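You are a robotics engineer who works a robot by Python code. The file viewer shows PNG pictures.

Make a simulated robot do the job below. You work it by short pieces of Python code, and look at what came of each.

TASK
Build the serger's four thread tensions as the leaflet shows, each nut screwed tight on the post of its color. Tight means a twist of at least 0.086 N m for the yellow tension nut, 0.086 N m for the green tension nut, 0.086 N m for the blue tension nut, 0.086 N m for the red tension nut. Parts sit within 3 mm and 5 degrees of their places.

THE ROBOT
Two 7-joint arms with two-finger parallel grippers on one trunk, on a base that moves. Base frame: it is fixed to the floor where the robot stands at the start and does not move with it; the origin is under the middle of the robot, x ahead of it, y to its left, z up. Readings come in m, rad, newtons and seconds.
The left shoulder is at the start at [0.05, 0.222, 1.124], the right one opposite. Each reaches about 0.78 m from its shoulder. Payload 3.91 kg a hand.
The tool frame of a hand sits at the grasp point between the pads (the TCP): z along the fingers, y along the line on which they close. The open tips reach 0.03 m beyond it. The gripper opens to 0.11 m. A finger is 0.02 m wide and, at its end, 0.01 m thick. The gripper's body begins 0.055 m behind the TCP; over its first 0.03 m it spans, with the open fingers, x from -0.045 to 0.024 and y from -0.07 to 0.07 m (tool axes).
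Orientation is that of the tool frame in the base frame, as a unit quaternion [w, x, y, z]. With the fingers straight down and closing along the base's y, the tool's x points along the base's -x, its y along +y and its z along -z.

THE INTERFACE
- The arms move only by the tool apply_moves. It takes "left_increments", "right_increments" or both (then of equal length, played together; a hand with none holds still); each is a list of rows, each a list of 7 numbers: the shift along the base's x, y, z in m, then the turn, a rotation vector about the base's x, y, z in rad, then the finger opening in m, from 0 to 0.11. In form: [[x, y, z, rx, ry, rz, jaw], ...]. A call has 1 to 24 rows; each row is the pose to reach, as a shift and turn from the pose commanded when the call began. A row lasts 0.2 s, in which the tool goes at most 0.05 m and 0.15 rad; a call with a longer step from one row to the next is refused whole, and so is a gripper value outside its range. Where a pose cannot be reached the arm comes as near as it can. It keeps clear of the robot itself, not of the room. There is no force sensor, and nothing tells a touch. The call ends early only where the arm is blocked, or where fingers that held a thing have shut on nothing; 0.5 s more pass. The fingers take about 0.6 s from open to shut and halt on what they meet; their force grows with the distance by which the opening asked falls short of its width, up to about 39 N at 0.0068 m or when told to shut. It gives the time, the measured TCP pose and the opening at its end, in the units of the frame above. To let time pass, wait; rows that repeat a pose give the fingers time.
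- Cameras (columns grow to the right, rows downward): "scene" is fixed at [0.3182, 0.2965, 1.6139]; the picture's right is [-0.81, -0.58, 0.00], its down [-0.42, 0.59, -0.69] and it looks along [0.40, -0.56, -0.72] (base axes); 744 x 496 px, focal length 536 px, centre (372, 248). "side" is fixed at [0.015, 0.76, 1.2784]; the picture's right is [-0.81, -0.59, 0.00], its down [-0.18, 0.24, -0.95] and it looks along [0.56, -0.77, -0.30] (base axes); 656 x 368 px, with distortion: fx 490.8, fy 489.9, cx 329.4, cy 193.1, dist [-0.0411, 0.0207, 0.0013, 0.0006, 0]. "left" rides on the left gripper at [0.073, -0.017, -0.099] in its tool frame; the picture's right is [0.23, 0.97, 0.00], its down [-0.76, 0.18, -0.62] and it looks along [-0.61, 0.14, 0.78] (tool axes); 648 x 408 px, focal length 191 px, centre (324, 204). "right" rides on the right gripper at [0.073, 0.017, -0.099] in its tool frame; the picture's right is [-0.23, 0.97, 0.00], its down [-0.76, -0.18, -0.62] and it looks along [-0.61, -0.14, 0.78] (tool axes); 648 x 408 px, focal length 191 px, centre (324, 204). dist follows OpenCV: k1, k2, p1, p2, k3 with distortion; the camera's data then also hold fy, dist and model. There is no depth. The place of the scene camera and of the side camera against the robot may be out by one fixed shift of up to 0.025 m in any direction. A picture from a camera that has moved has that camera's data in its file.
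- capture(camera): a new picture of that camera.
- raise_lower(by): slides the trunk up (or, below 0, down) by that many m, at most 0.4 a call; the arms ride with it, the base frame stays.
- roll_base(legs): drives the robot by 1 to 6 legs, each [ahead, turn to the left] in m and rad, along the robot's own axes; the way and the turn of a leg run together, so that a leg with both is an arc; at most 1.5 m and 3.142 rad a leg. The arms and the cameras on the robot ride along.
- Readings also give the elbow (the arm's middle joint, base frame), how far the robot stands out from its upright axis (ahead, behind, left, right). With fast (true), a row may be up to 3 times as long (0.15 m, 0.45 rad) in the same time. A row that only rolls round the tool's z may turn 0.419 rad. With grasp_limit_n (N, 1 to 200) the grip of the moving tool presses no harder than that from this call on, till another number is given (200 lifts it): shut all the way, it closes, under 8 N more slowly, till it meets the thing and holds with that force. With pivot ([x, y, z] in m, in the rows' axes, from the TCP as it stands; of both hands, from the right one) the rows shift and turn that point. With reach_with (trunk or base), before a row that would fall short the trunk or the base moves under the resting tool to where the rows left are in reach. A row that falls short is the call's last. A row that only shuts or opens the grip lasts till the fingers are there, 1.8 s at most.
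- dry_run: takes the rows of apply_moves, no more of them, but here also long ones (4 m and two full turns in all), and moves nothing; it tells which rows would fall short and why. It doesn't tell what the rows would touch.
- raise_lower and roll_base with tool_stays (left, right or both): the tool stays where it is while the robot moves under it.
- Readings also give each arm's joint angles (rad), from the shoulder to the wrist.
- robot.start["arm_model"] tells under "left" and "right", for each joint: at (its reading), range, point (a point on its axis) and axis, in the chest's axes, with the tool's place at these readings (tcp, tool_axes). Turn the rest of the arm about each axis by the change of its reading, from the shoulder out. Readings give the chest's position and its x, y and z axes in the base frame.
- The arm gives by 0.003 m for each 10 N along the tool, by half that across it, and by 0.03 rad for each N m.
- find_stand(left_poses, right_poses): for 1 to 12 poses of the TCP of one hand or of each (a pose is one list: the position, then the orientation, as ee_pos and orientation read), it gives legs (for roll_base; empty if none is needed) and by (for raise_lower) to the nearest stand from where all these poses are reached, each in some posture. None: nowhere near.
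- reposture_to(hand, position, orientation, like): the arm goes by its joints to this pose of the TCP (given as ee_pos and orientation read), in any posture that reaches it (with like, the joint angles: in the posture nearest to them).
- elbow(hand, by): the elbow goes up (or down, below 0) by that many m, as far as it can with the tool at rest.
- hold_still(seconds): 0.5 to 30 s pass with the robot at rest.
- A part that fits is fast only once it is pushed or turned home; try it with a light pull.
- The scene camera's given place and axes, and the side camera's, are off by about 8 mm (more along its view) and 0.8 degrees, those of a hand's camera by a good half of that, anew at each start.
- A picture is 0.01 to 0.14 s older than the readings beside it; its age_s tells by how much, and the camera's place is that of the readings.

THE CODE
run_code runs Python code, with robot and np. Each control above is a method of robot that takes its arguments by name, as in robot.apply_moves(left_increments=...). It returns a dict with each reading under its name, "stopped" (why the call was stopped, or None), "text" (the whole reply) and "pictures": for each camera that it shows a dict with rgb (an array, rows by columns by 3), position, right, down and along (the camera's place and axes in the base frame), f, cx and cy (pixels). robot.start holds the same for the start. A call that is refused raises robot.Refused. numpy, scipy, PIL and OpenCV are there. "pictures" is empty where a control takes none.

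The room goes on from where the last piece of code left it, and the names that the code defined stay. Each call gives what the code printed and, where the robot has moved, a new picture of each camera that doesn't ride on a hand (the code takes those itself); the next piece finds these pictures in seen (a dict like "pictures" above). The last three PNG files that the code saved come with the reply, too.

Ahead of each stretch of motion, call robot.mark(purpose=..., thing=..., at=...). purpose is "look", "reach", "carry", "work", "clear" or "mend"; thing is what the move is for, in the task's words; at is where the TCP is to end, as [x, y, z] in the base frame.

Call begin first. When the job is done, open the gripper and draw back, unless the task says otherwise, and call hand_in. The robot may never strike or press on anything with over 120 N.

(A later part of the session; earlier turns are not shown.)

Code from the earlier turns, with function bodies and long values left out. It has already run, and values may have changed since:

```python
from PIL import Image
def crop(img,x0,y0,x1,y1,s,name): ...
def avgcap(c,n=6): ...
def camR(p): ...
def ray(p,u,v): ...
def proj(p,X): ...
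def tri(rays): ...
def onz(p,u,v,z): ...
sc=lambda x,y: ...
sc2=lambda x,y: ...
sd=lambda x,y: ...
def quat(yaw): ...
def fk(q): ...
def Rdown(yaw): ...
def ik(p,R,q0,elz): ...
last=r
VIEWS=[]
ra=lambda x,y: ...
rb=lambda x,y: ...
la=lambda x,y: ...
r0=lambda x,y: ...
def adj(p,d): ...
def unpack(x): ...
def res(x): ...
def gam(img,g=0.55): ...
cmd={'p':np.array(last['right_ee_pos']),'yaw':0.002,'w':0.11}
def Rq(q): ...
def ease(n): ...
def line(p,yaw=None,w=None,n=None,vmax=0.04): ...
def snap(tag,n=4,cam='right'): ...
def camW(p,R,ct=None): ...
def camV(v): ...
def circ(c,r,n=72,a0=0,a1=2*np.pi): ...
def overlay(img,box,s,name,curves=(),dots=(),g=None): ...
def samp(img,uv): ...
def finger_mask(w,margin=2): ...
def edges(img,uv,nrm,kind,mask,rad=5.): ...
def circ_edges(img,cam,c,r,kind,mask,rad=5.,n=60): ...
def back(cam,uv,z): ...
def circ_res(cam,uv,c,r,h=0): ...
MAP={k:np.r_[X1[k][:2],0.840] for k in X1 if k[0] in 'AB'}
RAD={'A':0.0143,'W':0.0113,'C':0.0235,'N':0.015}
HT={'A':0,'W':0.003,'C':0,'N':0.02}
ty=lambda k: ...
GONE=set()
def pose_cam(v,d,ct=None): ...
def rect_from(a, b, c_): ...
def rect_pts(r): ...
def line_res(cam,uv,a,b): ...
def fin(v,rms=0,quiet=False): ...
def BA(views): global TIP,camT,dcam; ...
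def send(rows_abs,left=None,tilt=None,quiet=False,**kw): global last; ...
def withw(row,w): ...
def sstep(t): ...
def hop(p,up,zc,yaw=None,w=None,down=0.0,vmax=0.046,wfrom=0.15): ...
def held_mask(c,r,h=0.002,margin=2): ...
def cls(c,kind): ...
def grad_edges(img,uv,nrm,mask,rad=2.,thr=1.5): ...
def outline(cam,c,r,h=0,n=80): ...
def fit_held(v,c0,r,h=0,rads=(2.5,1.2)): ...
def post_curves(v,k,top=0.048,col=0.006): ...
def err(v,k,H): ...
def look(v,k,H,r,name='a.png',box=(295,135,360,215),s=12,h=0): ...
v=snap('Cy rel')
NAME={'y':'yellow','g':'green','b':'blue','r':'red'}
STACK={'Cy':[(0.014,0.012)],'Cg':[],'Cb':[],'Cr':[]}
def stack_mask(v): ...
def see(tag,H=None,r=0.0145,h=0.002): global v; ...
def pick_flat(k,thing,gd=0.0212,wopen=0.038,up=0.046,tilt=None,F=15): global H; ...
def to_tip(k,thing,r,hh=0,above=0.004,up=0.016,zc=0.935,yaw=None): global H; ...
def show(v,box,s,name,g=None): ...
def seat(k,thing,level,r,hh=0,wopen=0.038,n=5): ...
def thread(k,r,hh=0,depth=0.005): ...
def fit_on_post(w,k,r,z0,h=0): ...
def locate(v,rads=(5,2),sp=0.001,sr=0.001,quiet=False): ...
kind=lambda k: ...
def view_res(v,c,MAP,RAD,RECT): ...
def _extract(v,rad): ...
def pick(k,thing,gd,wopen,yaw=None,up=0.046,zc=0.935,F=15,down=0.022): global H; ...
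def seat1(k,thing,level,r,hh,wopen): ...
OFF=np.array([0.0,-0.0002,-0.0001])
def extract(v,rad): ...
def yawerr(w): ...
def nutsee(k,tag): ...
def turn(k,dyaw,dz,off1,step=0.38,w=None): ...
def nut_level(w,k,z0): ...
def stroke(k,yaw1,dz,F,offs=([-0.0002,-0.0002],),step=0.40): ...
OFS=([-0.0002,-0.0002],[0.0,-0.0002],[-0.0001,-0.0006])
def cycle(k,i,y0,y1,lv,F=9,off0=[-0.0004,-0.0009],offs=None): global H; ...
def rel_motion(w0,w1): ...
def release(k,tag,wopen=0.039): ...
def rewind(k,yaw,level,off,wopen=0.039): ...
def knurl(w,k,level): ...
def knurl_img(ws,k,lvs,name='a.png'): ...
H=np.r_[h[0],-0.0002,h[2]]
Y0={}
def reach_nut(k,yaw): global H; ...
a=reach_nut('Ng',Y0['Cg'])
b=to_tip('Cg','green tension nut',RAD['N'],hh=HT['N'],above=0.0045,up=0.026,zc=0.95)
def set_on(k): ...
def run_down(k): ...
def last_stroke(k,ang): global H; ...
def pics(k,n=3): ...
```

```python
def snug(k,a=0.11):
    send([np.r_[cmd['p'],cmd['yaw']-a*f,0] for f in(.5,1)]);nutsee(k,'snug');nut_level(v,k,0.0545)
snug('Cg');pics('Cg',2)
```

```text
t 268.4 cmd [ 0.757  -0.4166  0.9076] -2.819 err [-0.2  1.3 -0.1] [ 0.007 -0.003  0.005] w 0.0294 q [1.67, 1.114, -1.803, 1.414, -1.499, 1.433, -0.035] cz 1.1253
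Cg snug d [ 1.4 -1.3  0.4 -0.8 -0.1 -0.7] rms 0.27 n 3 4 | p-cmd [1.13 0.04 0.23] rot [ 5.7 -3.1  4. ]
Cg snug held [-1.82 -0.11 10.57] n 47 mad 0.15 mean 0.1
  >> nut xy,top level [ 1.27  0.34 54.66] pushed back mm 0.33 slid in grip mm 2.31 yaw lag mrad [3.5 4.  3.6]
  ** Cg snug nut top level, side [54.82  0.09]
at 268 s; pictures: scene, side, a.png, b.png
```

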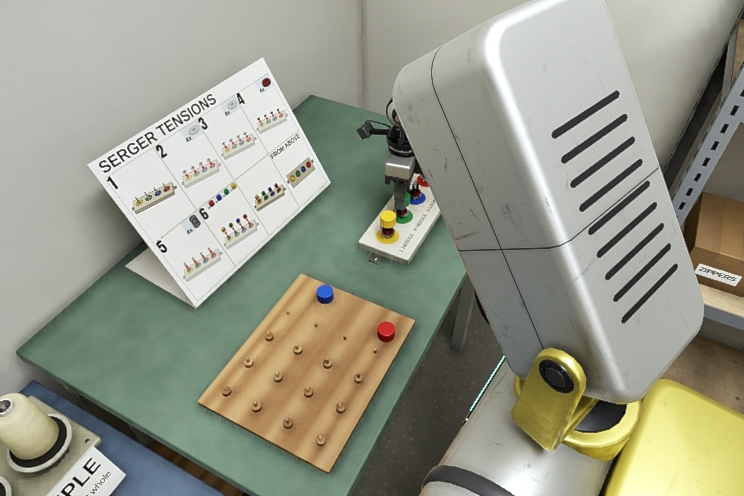

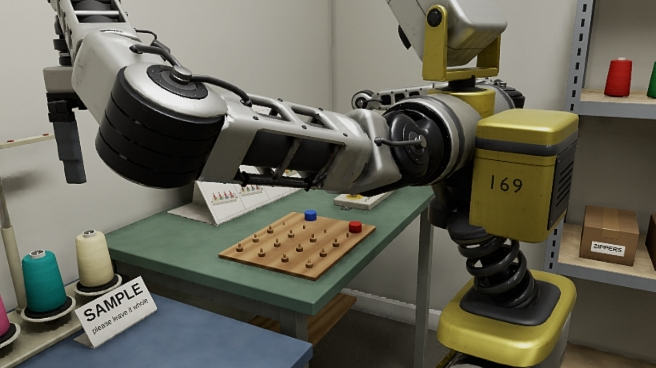

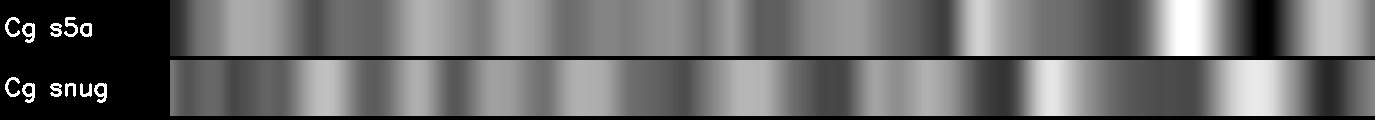

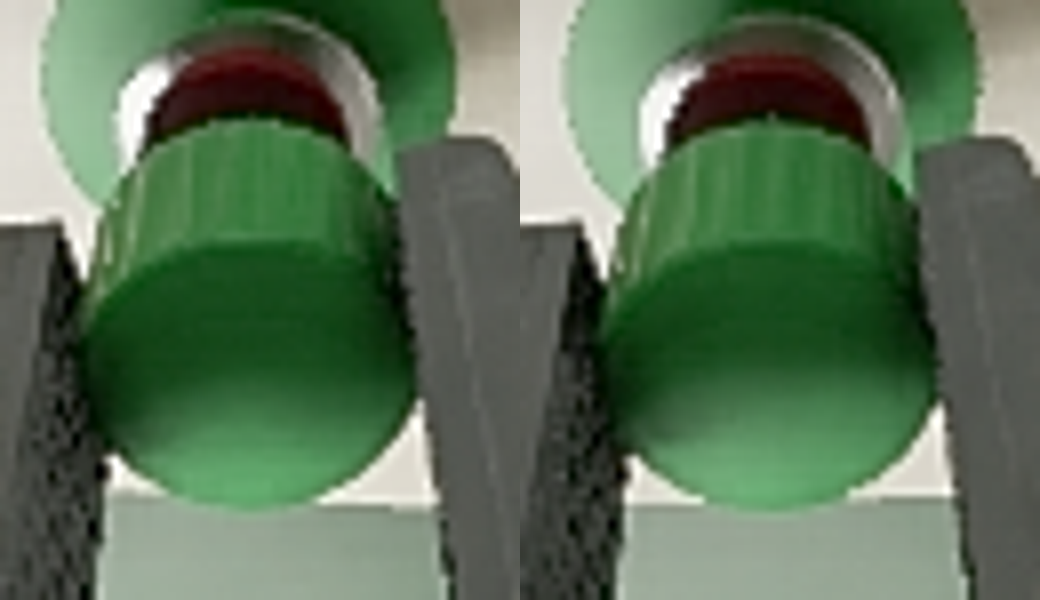

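```python
def let_go(k):
    robot.mark(purpose="clear",thing=NAME[k[1]]+" tension nut",at=cmd['p'].round(4).tolist())
    q0=last['right_joint angles'];d=release(k,'o5');nut_level(v,k,0.0545);print('roll joint spring-back',round(last['right_joint angles'][6]-q0[6],4));STACK[k].append((0.015,0.055));return d
d=let_go('Cg');assert d[5]<-5
a=reach_nut('Nb',Y0['Cb']);Image.fromarray(a).save('a.png')
b=to_tip('Cb','blue tension nut',RAD['N'],hh=HT['N'],above=0.0045,up=0.026,zc=0.95);Image.fromarray(b).save('b.png');print(last['right_joint angles'])
```

```text
t 268.9 cmd [ 0.757  -0.4166  0.9076] -2.819 err [ 1.  -0.4  0.5] [ 0.007 -0.003  0.003] w 0.0392
Cg o5 d [ 0.9 -0.6 -0.1 -0.8 -0.2 -1.6] rms 0.31 n 4 4 | p-cmd [ 1.91 -0.98  0.4 ] rot [ 5.7 -3.2  1.2]
  readings spring-back mrad [-0.6 -2.9 -1.9]
  spring-back mm [ 0.65 -1.03  0.08] mrad [ 0.02 -1.49 -3.39]
  ** Cg o5 nut top level, side [54.67  0.06]
roll joint spring-back -0.002
Traceback (most recent call last):
  File "code59", line 5, in <module>
    d=let_go('Cg');assert d[5]<-5
                          ^^^^^^^
AssertionError
at 269 s; pictures: scene, side
```

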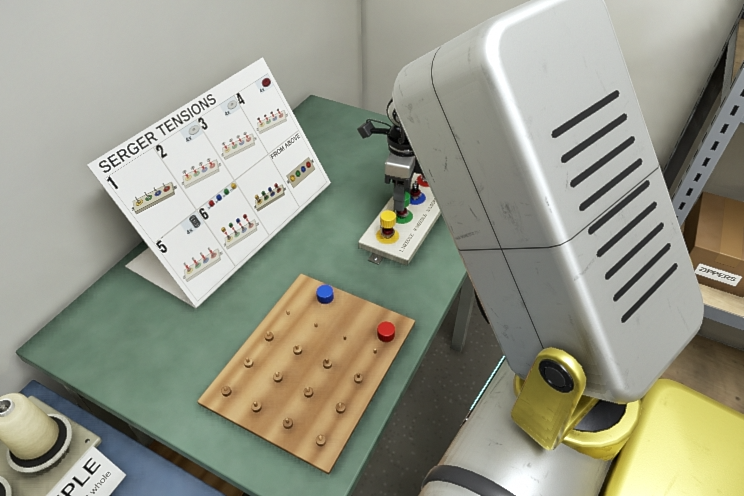

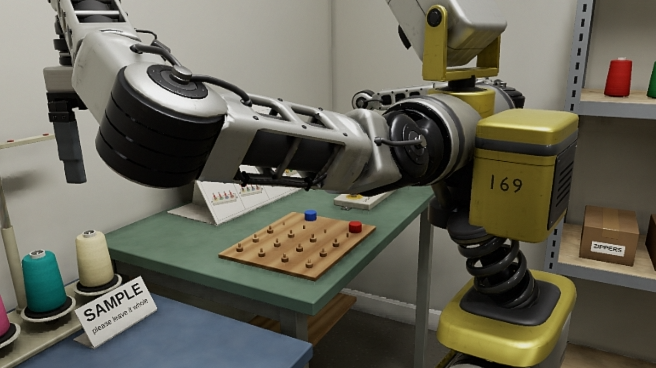

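```python
robot.mark(purpose="work",thing="check the green tension nut with a light pull",at=(cmd['p']+[0,0,0.005]).round(4).tolist())
h=v['R'].T@(MAP['Cg']+[0,0,0.0546]-v['p']);print(h*1e3)
p=cmd['p']+v['R']@[0,h[1]+0.0002,0];H=np.r_[h[0],-0.0002,h[2]]
send([np.r_[p,cmd['yaw'],0.039],np.r_[p,cmd['yaw'],0]],grasp_limit_n=9);nutsee('Cg','regrip');w0=v
send(line(cmd['p']+[0,0,0.005],n=3));nutsee('Cg','pull');rel_motion(w0,v)
pics('Cg',3)
```

```text
[-2.1019 -1.4863 10.796 ]
t 270.1 cmd [ 0.7566 -0.4154  0.9076] -2.819 err [-0.2  0.8 -0.3] [0.004 0.001 0.001] w 0.0292 q [1.669, 1.108, -1.803, 1.41, -1.501, 1.436, -0.031] cz 1.1253
Cg regrip d [ 2.2 -1.8  0.  -0.7 -0.  -0.3] rms 0.25 n 4 4 | p-cmd [ 1.97 -1.03 -0.33] rot [3.2 0.6 0.5]
Cg regrip held [-2.64 -0.19 10.8 ] n 46 mad 0.27 mean 0.27
  >> nut xy,top level [ 0.03 -0.08 53.88] pushed back mm -0.23 slid in grip mm 0.86 yaw lag mrad [0.7 0.5 1.9]
t 270.9 cmd [ 0.7566 -0.4154  0.9126] -2.819 err [-0.2  0.8 -5.1] [0.002 0.002 0.001] w 0.0295 q [1.67, 1.11, -1.801, 1.414, -1.501, 1.44, -0.03] cz 1.1245
Cg pull d [ 2.2 -1.7 -0.3 -0.  -0.   0. ] rms 0.25 n 4 4 | p-cmd [ 1.97 -0.89 -5.42] rot [1.6 2.3 0.8]
Cg pull held [-2.65 -0.24 10.8 ] n 45 mad 0.29 mean 0.29
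  >> nut xy,top level [ 0.01  0.04 53.79] pushed back mm -5.32 slid in grip mm 0.88 yaw lag mrad [0.9 0.8 3. ]
  spring-back mm [-0.04 -0.03  0.04] mrad [0.2  0.45 0.31]
at 271 s; pictures: scene, side, a.png, b.png
```

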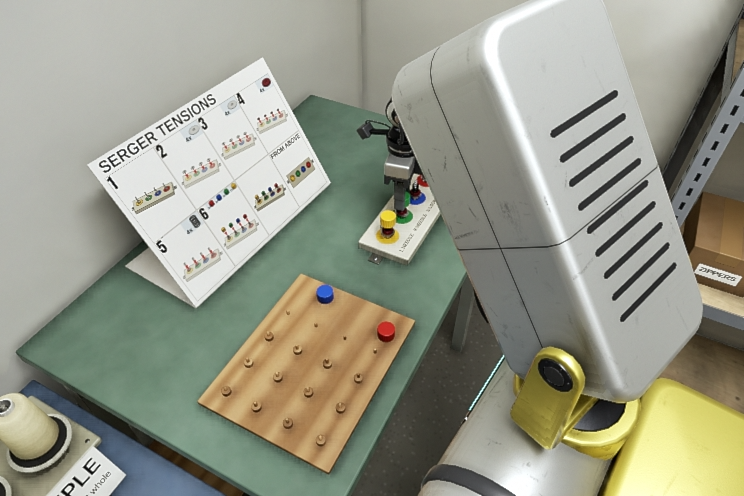

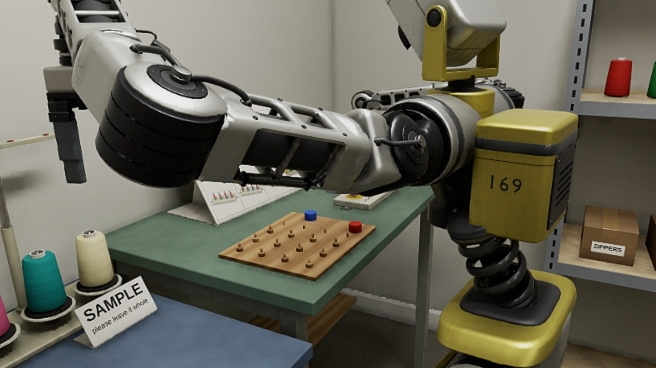

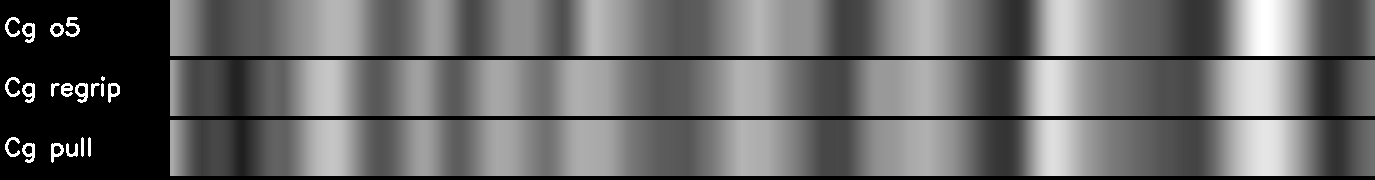

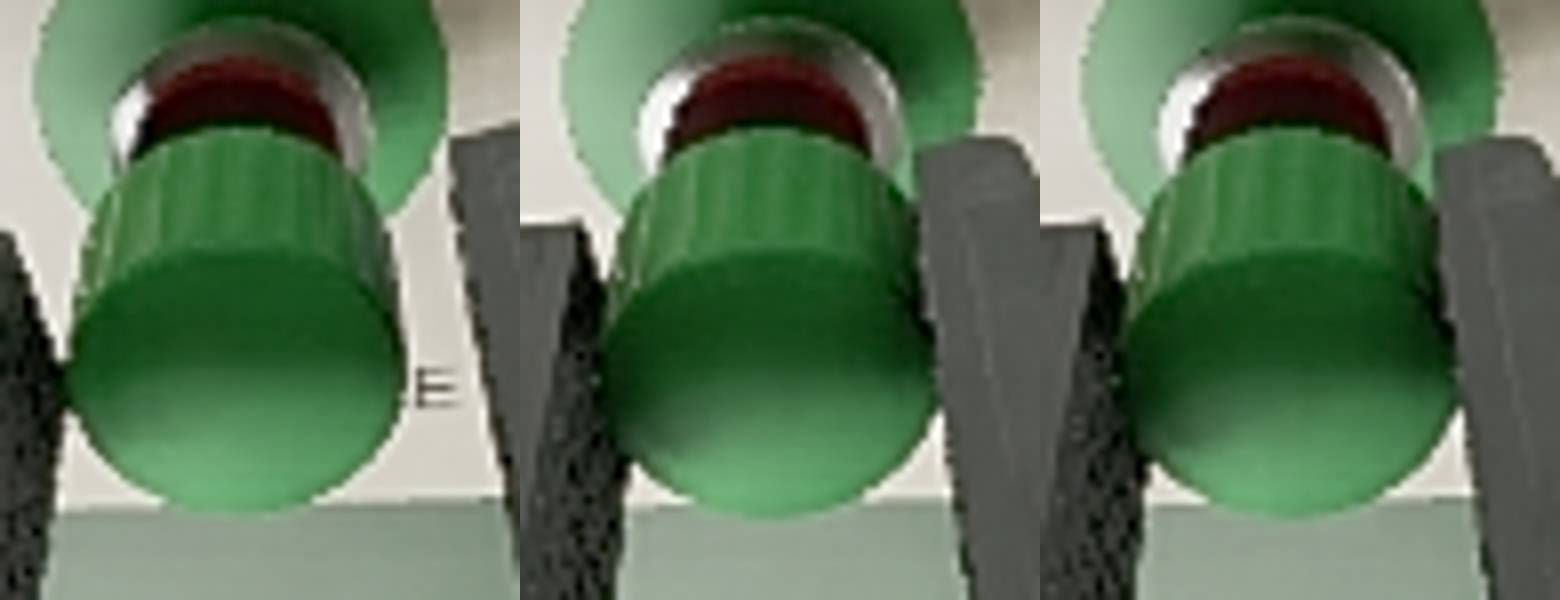

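```python
D=np.array([[0.2,-.4,-1.0],[0,-.35,-.75],[-.9,0,-.3],[-2.82,1.95,-1.0],[-3.26,1.57,-2.09],[.76,.38,-1.3]])
co=np.linalg.lstsq(np.c_[np.ones(6),np.exp(1j*D[:,0])],D[:,1]+1j*D[:,2],rcond=None)[0];print(co)
def offm(y): z=(co[0]+co[1]*np.exp(1j*y))*1e-3;return np.array([z.real,z.imag])
def stroke(k,yaw1,dz,F,offs=None,step=0.40):
    y0=cmd['yaw'];dyaw=yaw1-y0
    n=int(np.ceil(abs(dyaw)/step))+1;wt=np.ones(n);wt[0]=wt[-1]=.5;fr=np.cumsum(wt)/wt.sum()
    r0=(MAP[k]-Rdown(y0)@H-cmd['p'])[:2]-offm(y0);rows=[np.r_[cmd['p'],y0,0.]] if cmd['w']>0 else []
    for f in fr:
        y=y0+dyaw*f;o=offm(y)+r0*max(0,1-abs(dyaw*f)/2)
        rows.append(np.r_[(MAP[k]-Rdown(y)@H)[:2]-o,cmd['p'][2]+dz*f,y,0.])
    send(rows,grasp_limit_n=F,quiet=True)
robot.mark(purpose="clear",thing="green tension nut",at=cmd['p'].round(4).tolist())
send([np.r_[cmd['p'],cmd['yaw'],0.039]],quiet=True)
OFF=np.r_[offm(Y0['Cb']),-0.0002]
a=reach_nut('Nb',Y0['Cb']);Image.fromarray(a).save('a.png')
b=to_tip('Cb','blue tension nut',RAD['N'],hh=HT['N'],above=0.0045,up=0.026,zc=0.95);Image.fromarray(b).save('b.png');print(last['right_joint angles'])
```

```text
[ 0.7432-1.1637j -0.9673+0.3259j]
t 271.6 cmd [ 0.7566 -0.4154  0.9126] -2.819 err [ 0.2  0.5 -0.1] [ 0.004 -0.001 -0.001] w 0.0391
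t 274.5 cmd [ 0.7547 -0.1608  0.8899] -0.236 err [1.  0.3 0.6] [0.    0.004 0.001] w 0.0391
Nb over at d [-1.3 -0.8 -0.8  1.1  0.2  0.3] rms 0.25 n 5 5 | p-cmd [-0.23 -0.49 -0.28] rot [1.5 4.2 1.7]
  part in tool [-0.3  -0.12 37.92]
t 276.4 cmd [ 0.7548 -0.1609  0.862 ] -0.236 err [ 0.3  0.  -2.2] [0.    0.002 0.001] w 0.0291
Nb grip d [-0.8 -0.7  1.8  2.3  0.1 -1.2] rms 0.31 n 4 5 | p-cmd [-0.44 -0.62 -0.37] rot [2.6 2.1 0.2]
Nb grip held [-0.32 -0.32  9.89] n 43 mad 0.14 mean 0.12
  part in tool [-0.24  0.13  9.89]
t 279.3 cmd [ 0.7655 -0.4811  0.9226] -0.236 err [-0.3 -0.2 -0.8] [0.    0.002 0.001] w 0.0291
Cb tip d [-0.3 -0.8  0.9  0.2  0.2 -1.4] rms 0.24 n 4 3 | p-cmd [-0.62 -1.09  0.09] rot [ 0.4  2.2 -0. ]
Cb tip held [-0.18 -0.31  9.89] n 46 mad 0.22 mean 0.2
  err [-0.65 -0.44 70.19]
[1.667, 1.112, -1.763, 1.178, -1.489, 1.492, -2.847]
at 279 s; pictures: scene, side, a.png, b.png
```

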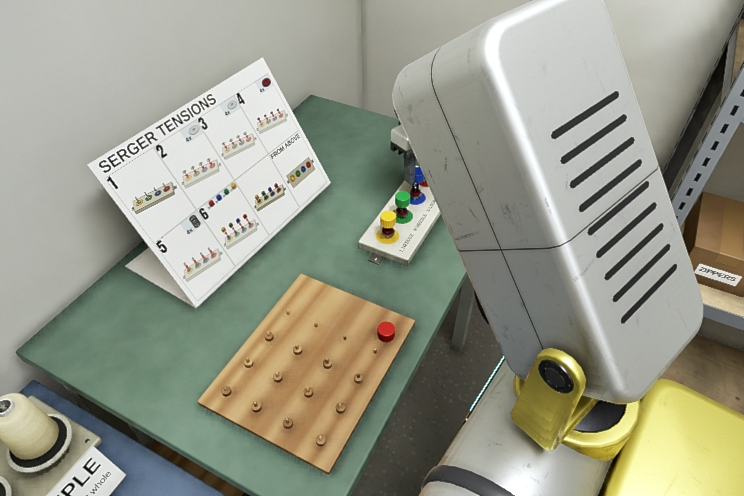

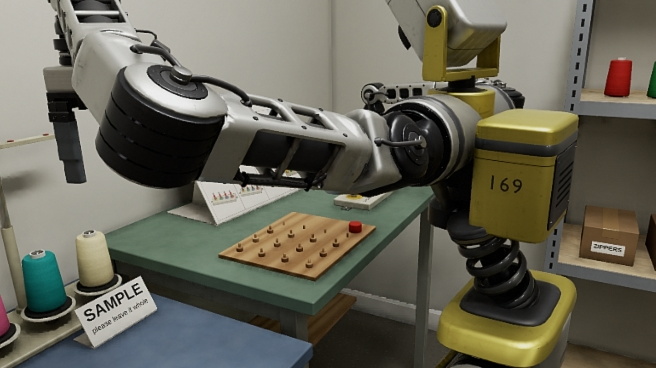

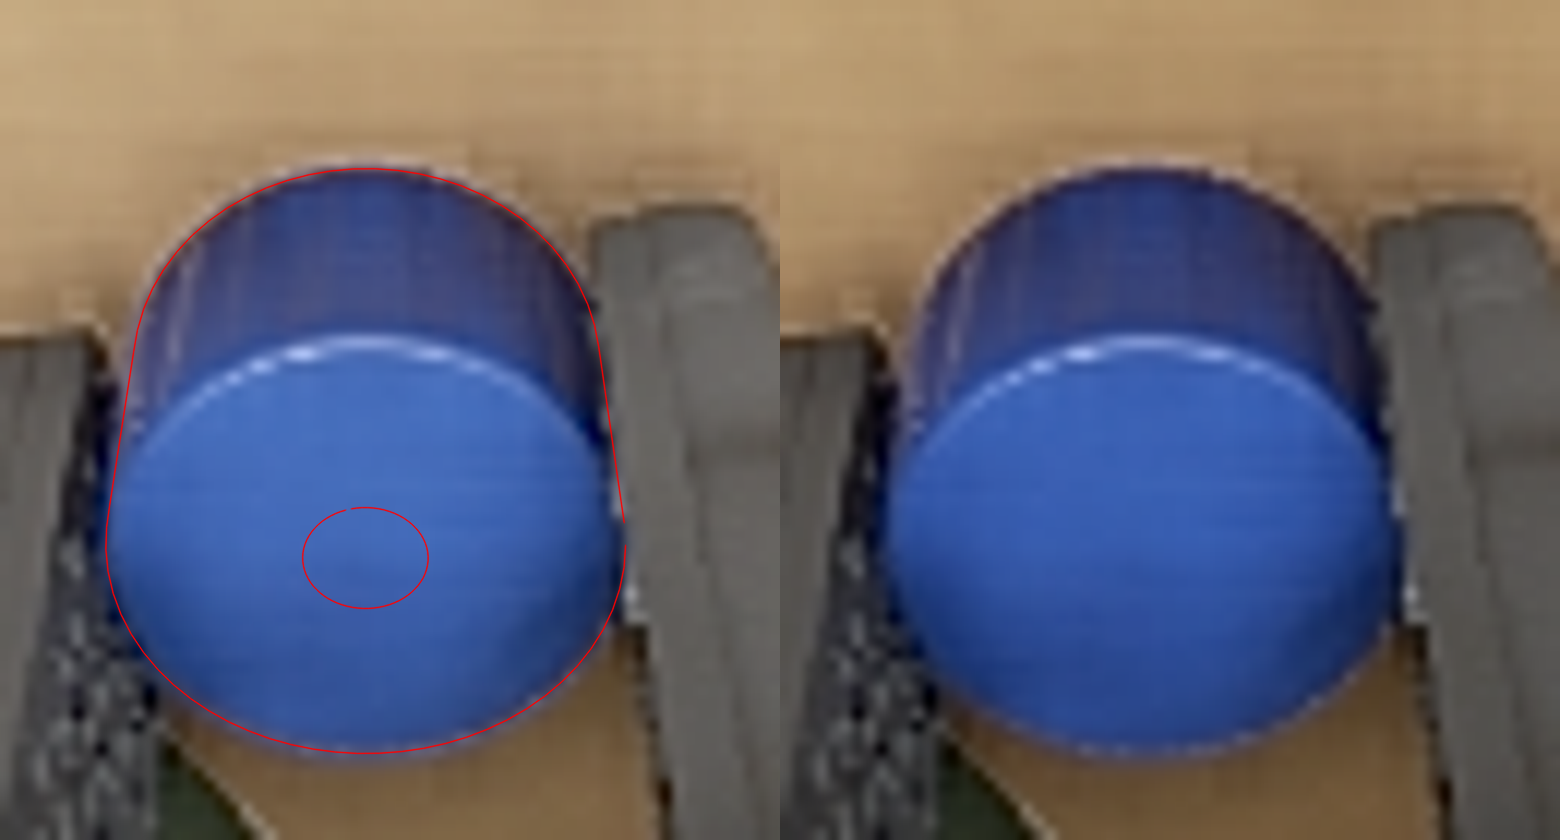

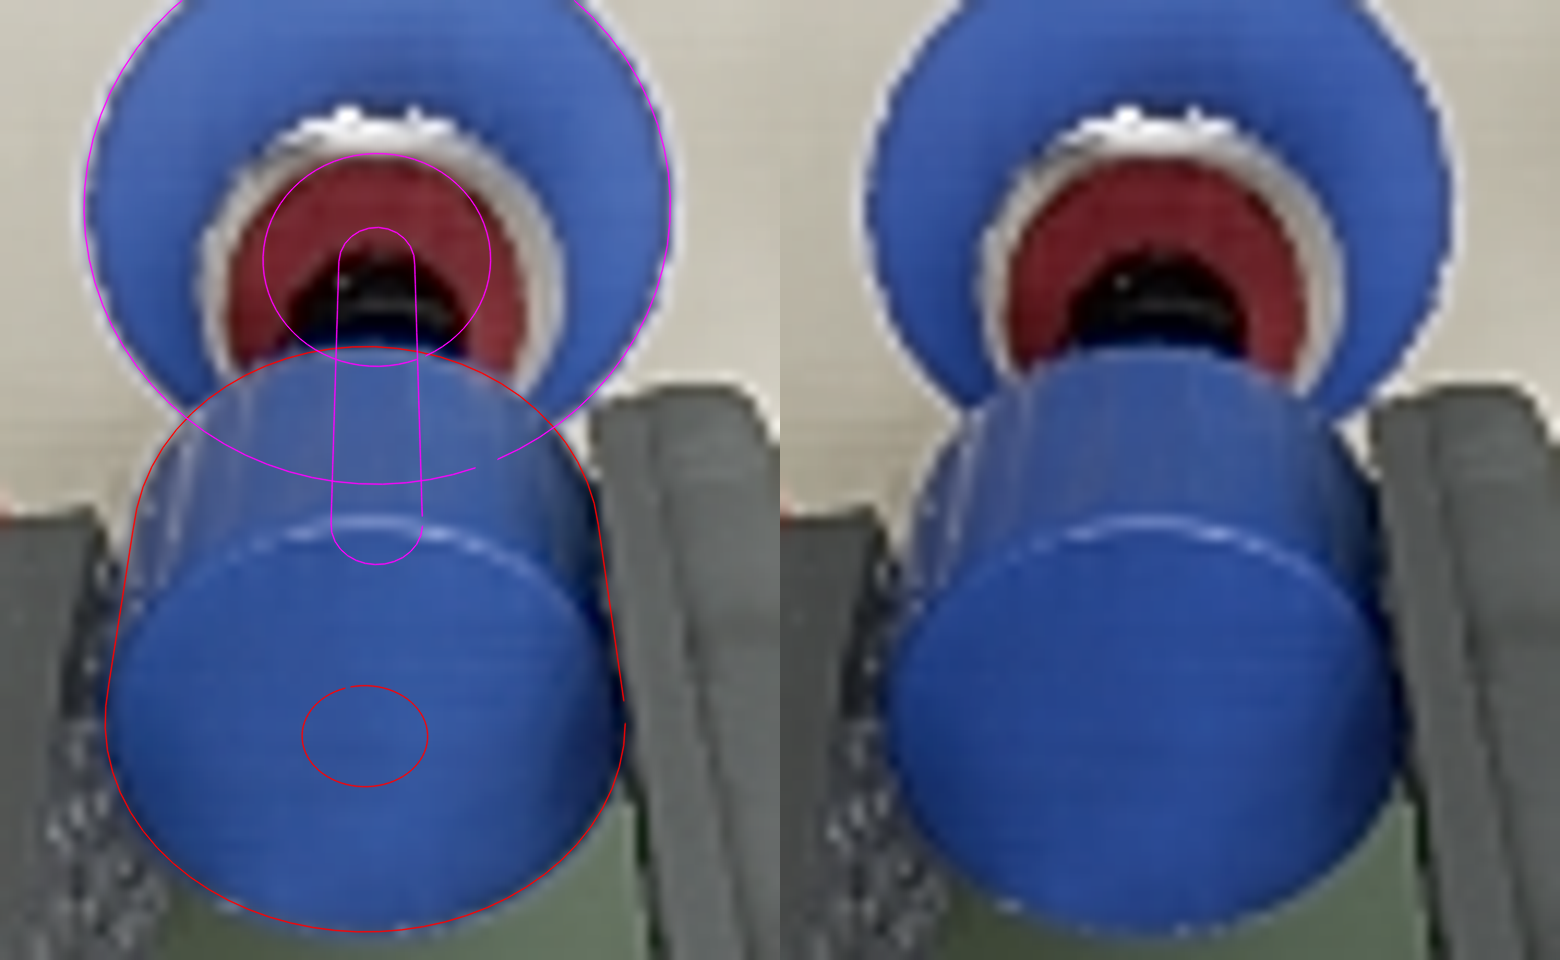

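```python
set_on('Cb');L=run_down('Cb');assert L[-1]<0.0556
last_stroke('Cb',2.7);snug('Cb');pics('Cb',3)
```

```text
t 280.7 cmd [ 0.7661 -0.4808  0.9096] -0.236 err [ 1.3 -1.   1.6] [ 0.002 -0.    -0.001] w 0.0291
Cb on d [-1.6 -0.1 -0.3 -0.3  0.1 -0.7] rms 0.19 n 4 3 | p-cmd [-0.27 -1.1   1.25] rot [ 1.7 -0.2 -1.3]
Cb on held [-0.17 -0.31  9.89] n 42 mad 0.18 mean 0.18
  >> nut xy,top level [ 0.31 -0.02 58.35] pushed back mm 1.45 slid in grip mm -0.03 yaw lag mrad [-1.  -1.3 -0.5]
  ** Cb on nut top level, side [58.84  0.02]
t 284.3 cmd [ 0.7656 -0.4808  0.9082] -5.956 err [ 1.3 -0.1  1.9] [0.002 0.    0.002] w 0.0291
Cb s1 d [-1.4 -1.  -0.1 -1.  -0.2 -0.3] rms 0.23 n 4 4 | p-cmd [-0.16 -1.16  1.79] rot [1.  0.2 1.9]
Cb s1 held [-0.19 -0.35  9.89] n 44 mad 0.14 mean 0.1
  >> nut xy,top level [ 0.12  0.02 57.49] pushed back mm 1.99 slid in grip mm 0.01 yaw lag mrad [-0.5  1.9 -1.3]
  ** Cb s1 nut top level, side [57.72 -0.02]
t 288.2 cmd [ 0.7656 -0.4809  0.9109] -0.236 err [ 0.8  0.5 -0.3] [ 0.004 -0.    -0.003] w 0.0389
Cb back1 d [-1.2 -0.5 -0.2 -1.   0.   0.1] rms 0.2 n 4 3 | p-cmd [-0.34 -0.08 -0.49] rot [ 3.  -0.4 -2.5]
  ** Cb back1 nut top level, side [57.89  0.11]
  in tool [-0.64 -1.04  9.84]
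t 292.6 cmd [ 0.7652 -0.4809  0.9096] -5.956 err [ 0.1  0.4 -1. ] [ 0.001  0.004 -0.002] w 0.0291
Cb s2 d [-0.3 -1.6  0.9 -2.1 -0.3  1. ] rms 0.23 n 4 4 | p-cmd [-0.25 -1.14 -0.15] rot [-0.7  4.  -0.8]
Cb s2 held [-0.64 -0.29  9.84] n 43 mad 0.09 mean 0.0
  >> nut xy,top level [-0.01  0.02 57.03] pushed back mm 0.05 slid in grip mm -0.01 yaw lag mrad [-2.8 -0.8 -0.5]
  ** Cb s2 nut top level, side [56.98 -0.03]
LEVELS [57.72 56.98]
t 296.4 cmd [ 0.7656 -0.4809  0.9101] -0.236 err [-0.5  0.8 -0.1] [0.    0.002 0.001] w 0.0393
Cb back2 d [-0.1 -1.2  0.  -0.  -0.  -4. ] rms 0.3 n 4 3 | p-cmd [-0.55 -0.41 -0.09] rot [ 0.2  2.  -2.6]
  ** Cb back2 nut top level, side [57.26  0.25]
  in tool [-0.78 -0.64 10.13]
t 300.8 cmd [ 0.7651 -0.481   0.9089] -5.956 err [ 0.2 -0.1  0.6] [-0.006  0.001  0.   ] w 0.0295
Cb s3 d [-0.6 -0.8 -0.3  0.4 -0.  -1.3] rms 0.19 n 4 4 | p-cmd [-0.43 -0.91  0.29] rot [-5.9  1.  -1.2]
Cb s3 held [-0.67 -0.15 10.13] n 42 mad 0.11 mean -0.06
  >> nut xy,top level [-0.16  0.19 56.43] pushed back mm 0.49 slid in grip mm -0.17 yaw lag mrad [ 0.3 -1.2  1.7]
  ** Cb s3 nut top level, side [56.11  0.17]
LEVELS [57.72 56.98 56.11]
t 304.4 cmd [ 0.7656 -0.4809  0.9092] -0.236 err [-0.7 -0.8 -1.2] [0.002 0.002 0.001] w 0.0392
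Cb back3 d [ 0.6  0.2  0.7 -0.2 -0.  -0.1] rms 0.18 n 4 3 | p-cmd [-0.06 -0.62 -0.58] rot [2.  1.7 1.3]
  ** Cb back3 nut top level, side [56.15  0.18]
  in tool [-0.26 -0.57  9.87]
t 309.0 cmd [ 0.7656 -0.4808  0.908 ] -5.956 err [0.7 0.3 0.5] [ 0.002  0.    -0.004] w 0.0295
Cb s4 d [-1.2 -1.4 -0.2 -0.8 -0.1  0.3] rms 0.2 n 4 4 | p-cmd [-0.43 -1.15  0.24] rot [ 1.2  0.2 -3.5]
Cb s4 held [ 0.18 -0.26  9.87] n 45 mad 0.12 mean -0.08
  >> nut xy,top level [-0.16  0.03 55.77] pushed back mm 0.44 slid in grip mm -0.7 yaw lag mrad [-2.9 -3.5  0.3]
  ** Cb s4 nut top level, side [54.98 -0.01]
LEVELS [57.72 56.98 56.11 54.98]
t 312.9 cmd [ 0.7656 -0.481   0.9081] -0.236 err [0.6 1.  0.1] [-0.002  0.     0.003] w 0.0392
Cb back4 d [-0.8 -0.9 -0.4 -0.1 -0.  -1.9] rms 0.21 n 4 3 | p-cmd [-0.14  0.06 -0.35] rot [-2.1  0.2  1.6]
  ** Cb back4 nut top level, side [55.29  0.23]
[-0.4434 -1.0771  9.8655]
t 316.0 cmd [ 0.7643 -0.4809  0.9077] -2.936 err [ 1.3 -1.1 -0.5] [ 0.001 -0.006  0.001] w 0.0294
Cb s5a d [ 1.4  0.   0.3 -1.8 -0.2 -0.2] rms 0.28 n 4 4 | p-cmd [ 2.69 -1.11 -0.18] rot [-1.2 -6.2  0.5]
Cb s5a held [-1.26 -0.2   9.87] n 45 mad 0.15 mean 0.0
  >> nut xy,top level [ 1.    0.16 55.05] pushed back mm 0.02 slid in grip mm 1.3 yaw lag mrad [-1.1  0.5  1.2]
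  ** Cb s5a nut top level, side [54.67  0.02]
t 316.6 cmd [ 0.7643 -0.4809  0.9077] -3.046 err [ 1.1 -1.1 -0.6] [-0.     0.002  0.004] w 0.0299 q [1.627, 1.11, -1.758, 1.18, -1.496, 1.456, -0.035] cz 1.1246
Cb snug d [ 1.3 -0.2  0.4 -0.9 -0.1  2.7] rms 0.33 n 4 4 | p-cmd [ 2.37 -1.31 -0.19] rot [-1.   1.9  7.1]
Cb snug held [-0.82 -0.14  9.87] n 45 mad 0.12 mean -0.01
  >> nut xy,top level [ 0.61  0.01 55.04] pushed back mm 0.01 slid in grip mm 0.6 yaw lag mrad [2.3 7.1 4.3]
  ** Cb snug nut top level, side [54.75  0.14]
at 317 s; pictures: scene, side, a.png, b.png
```

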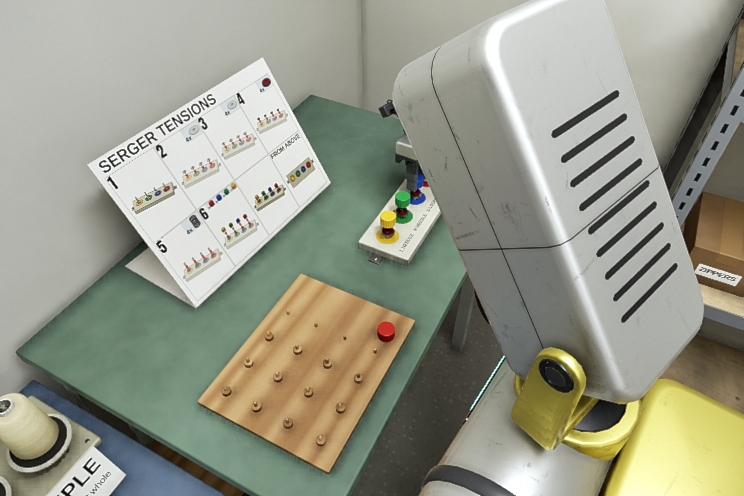

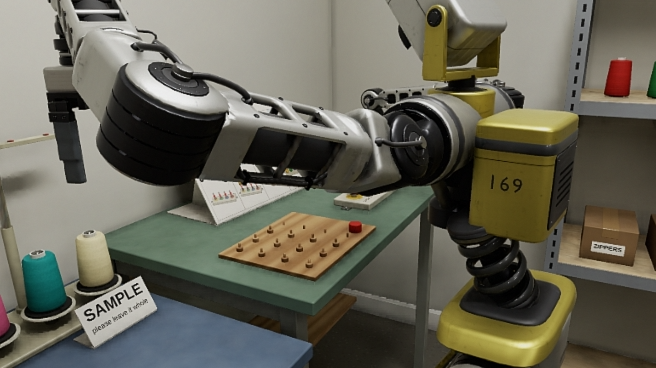

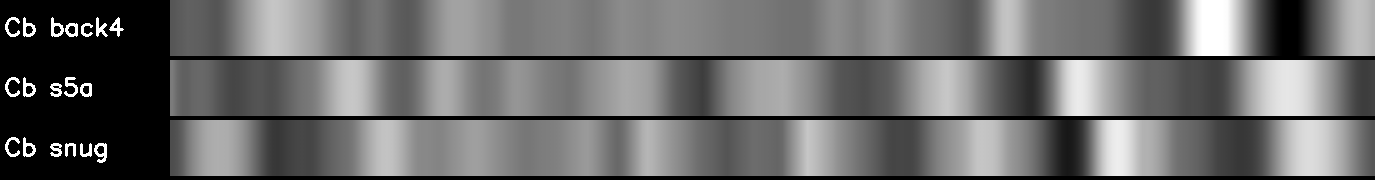

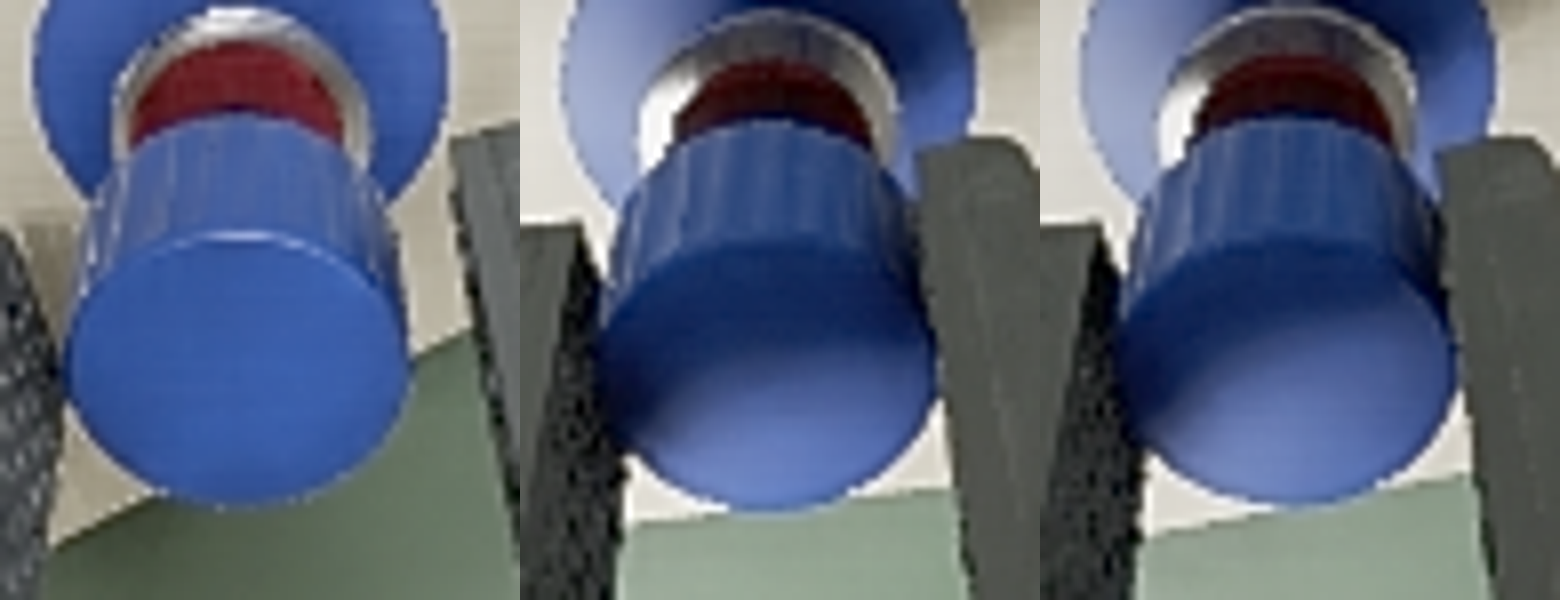

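```python
d=let_go('Cb')
OFF=np.r_[offm(Y0['Cr']),-0.0002]
a=reach_nut('Nr',Y0['Cr']);Image.fromarray(a).save('a.png')
b=to_tip('Cr','red tension nut',RAD['N'],hh=HT['N'],above=0.0045,up=0.026,zc=0.95);Image.fromarray(b).save('b.png');print(last['right_joint angles'])
_=overlay(v['rgb'],(280,0,648,230),4,'c.png',g=0.75)
```

```text
t 317.1 cmd [ 0.7643 -0.4809  0.9077] -3.046 err [ 0.6 -0.  -0.1] [ 0.002  0.002 -0.006] w 0.0387
Cb o5 d [ 1.2 -0.  -0.2 -3.7 -0.2 -0.8] rms 0.36 n 4 4 | p-cmd [ 1.76 -0.06 -0.37] rot [-1.8  1.9 -6.3]
  readings spring-back mrad [ -7.3 -13.5  -9.1]
  spring-back mm [-0.5   1.24 -0.14] mrad [ -0.8    0.82 -16.23]
  ** Cb o5 nut top level, side [54.69  0.07]
roll joint spring-back 0.014
t 320.5 cmd [ 0.618  -0.1578  0.8899] -0.513 err [-0.1 -0.2 -0. ] [-0.003  0.003 -0.001] w 0.0387
Nr over at d [ 0.  -0.2 -0.2  0.3 -0.1 -0.1] rms 0.26 n 1 3 | p-cmd [-0.11 -0.34 -0.21] rot [-3.1  2.8 -0.8]
  part in tool [-0.22  0.18 37.99]
t 322.4 cmd [ 0.6182 -0.1579  0.8619] -0.513 err [ 0.2  0.2 -0.4] [-0.003  0.003 -0.005] w 0.0295
Nr grip d [ 0.4 -0.1 -0.4  0.   0.3 -0.1] rms 0.39 n 0 3 | p-cmd [ 0.62  0.1  -0.88] rot [-3.4  3.2 -4.7]
Nr grip held [ 0.11 -0.15  9.34] n 44 mad 0.14 mean -0.05
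  part in tool [ 0.35 -0.69  9.34]
t 325.6 cmd [ 0.7748 -0.5469  0.9221] -0.513 err [0.7 0.1 0.3] [-0.001  0.002 -0.005] w 0.0295
Cr tip d [-0.5 -0.6 -0.3 -0.1  0.  -0. ] rms 0.16 n 3 3 | p-cmd [ 0.21 -0.57  0.02] rot [-1.6  2.5 -4.6]
Cr tip held [ 0.16 -0.13  9.34] n 43 mad 0.13 mean -0.01
  err [ 0.08 -0.15 70.12]
[1.632, 1.025, -1.752, 0.812, -1.459, 1.501, -2.843]
at 326 s; pictures: scene, side, a.png, b.png, c.png
```

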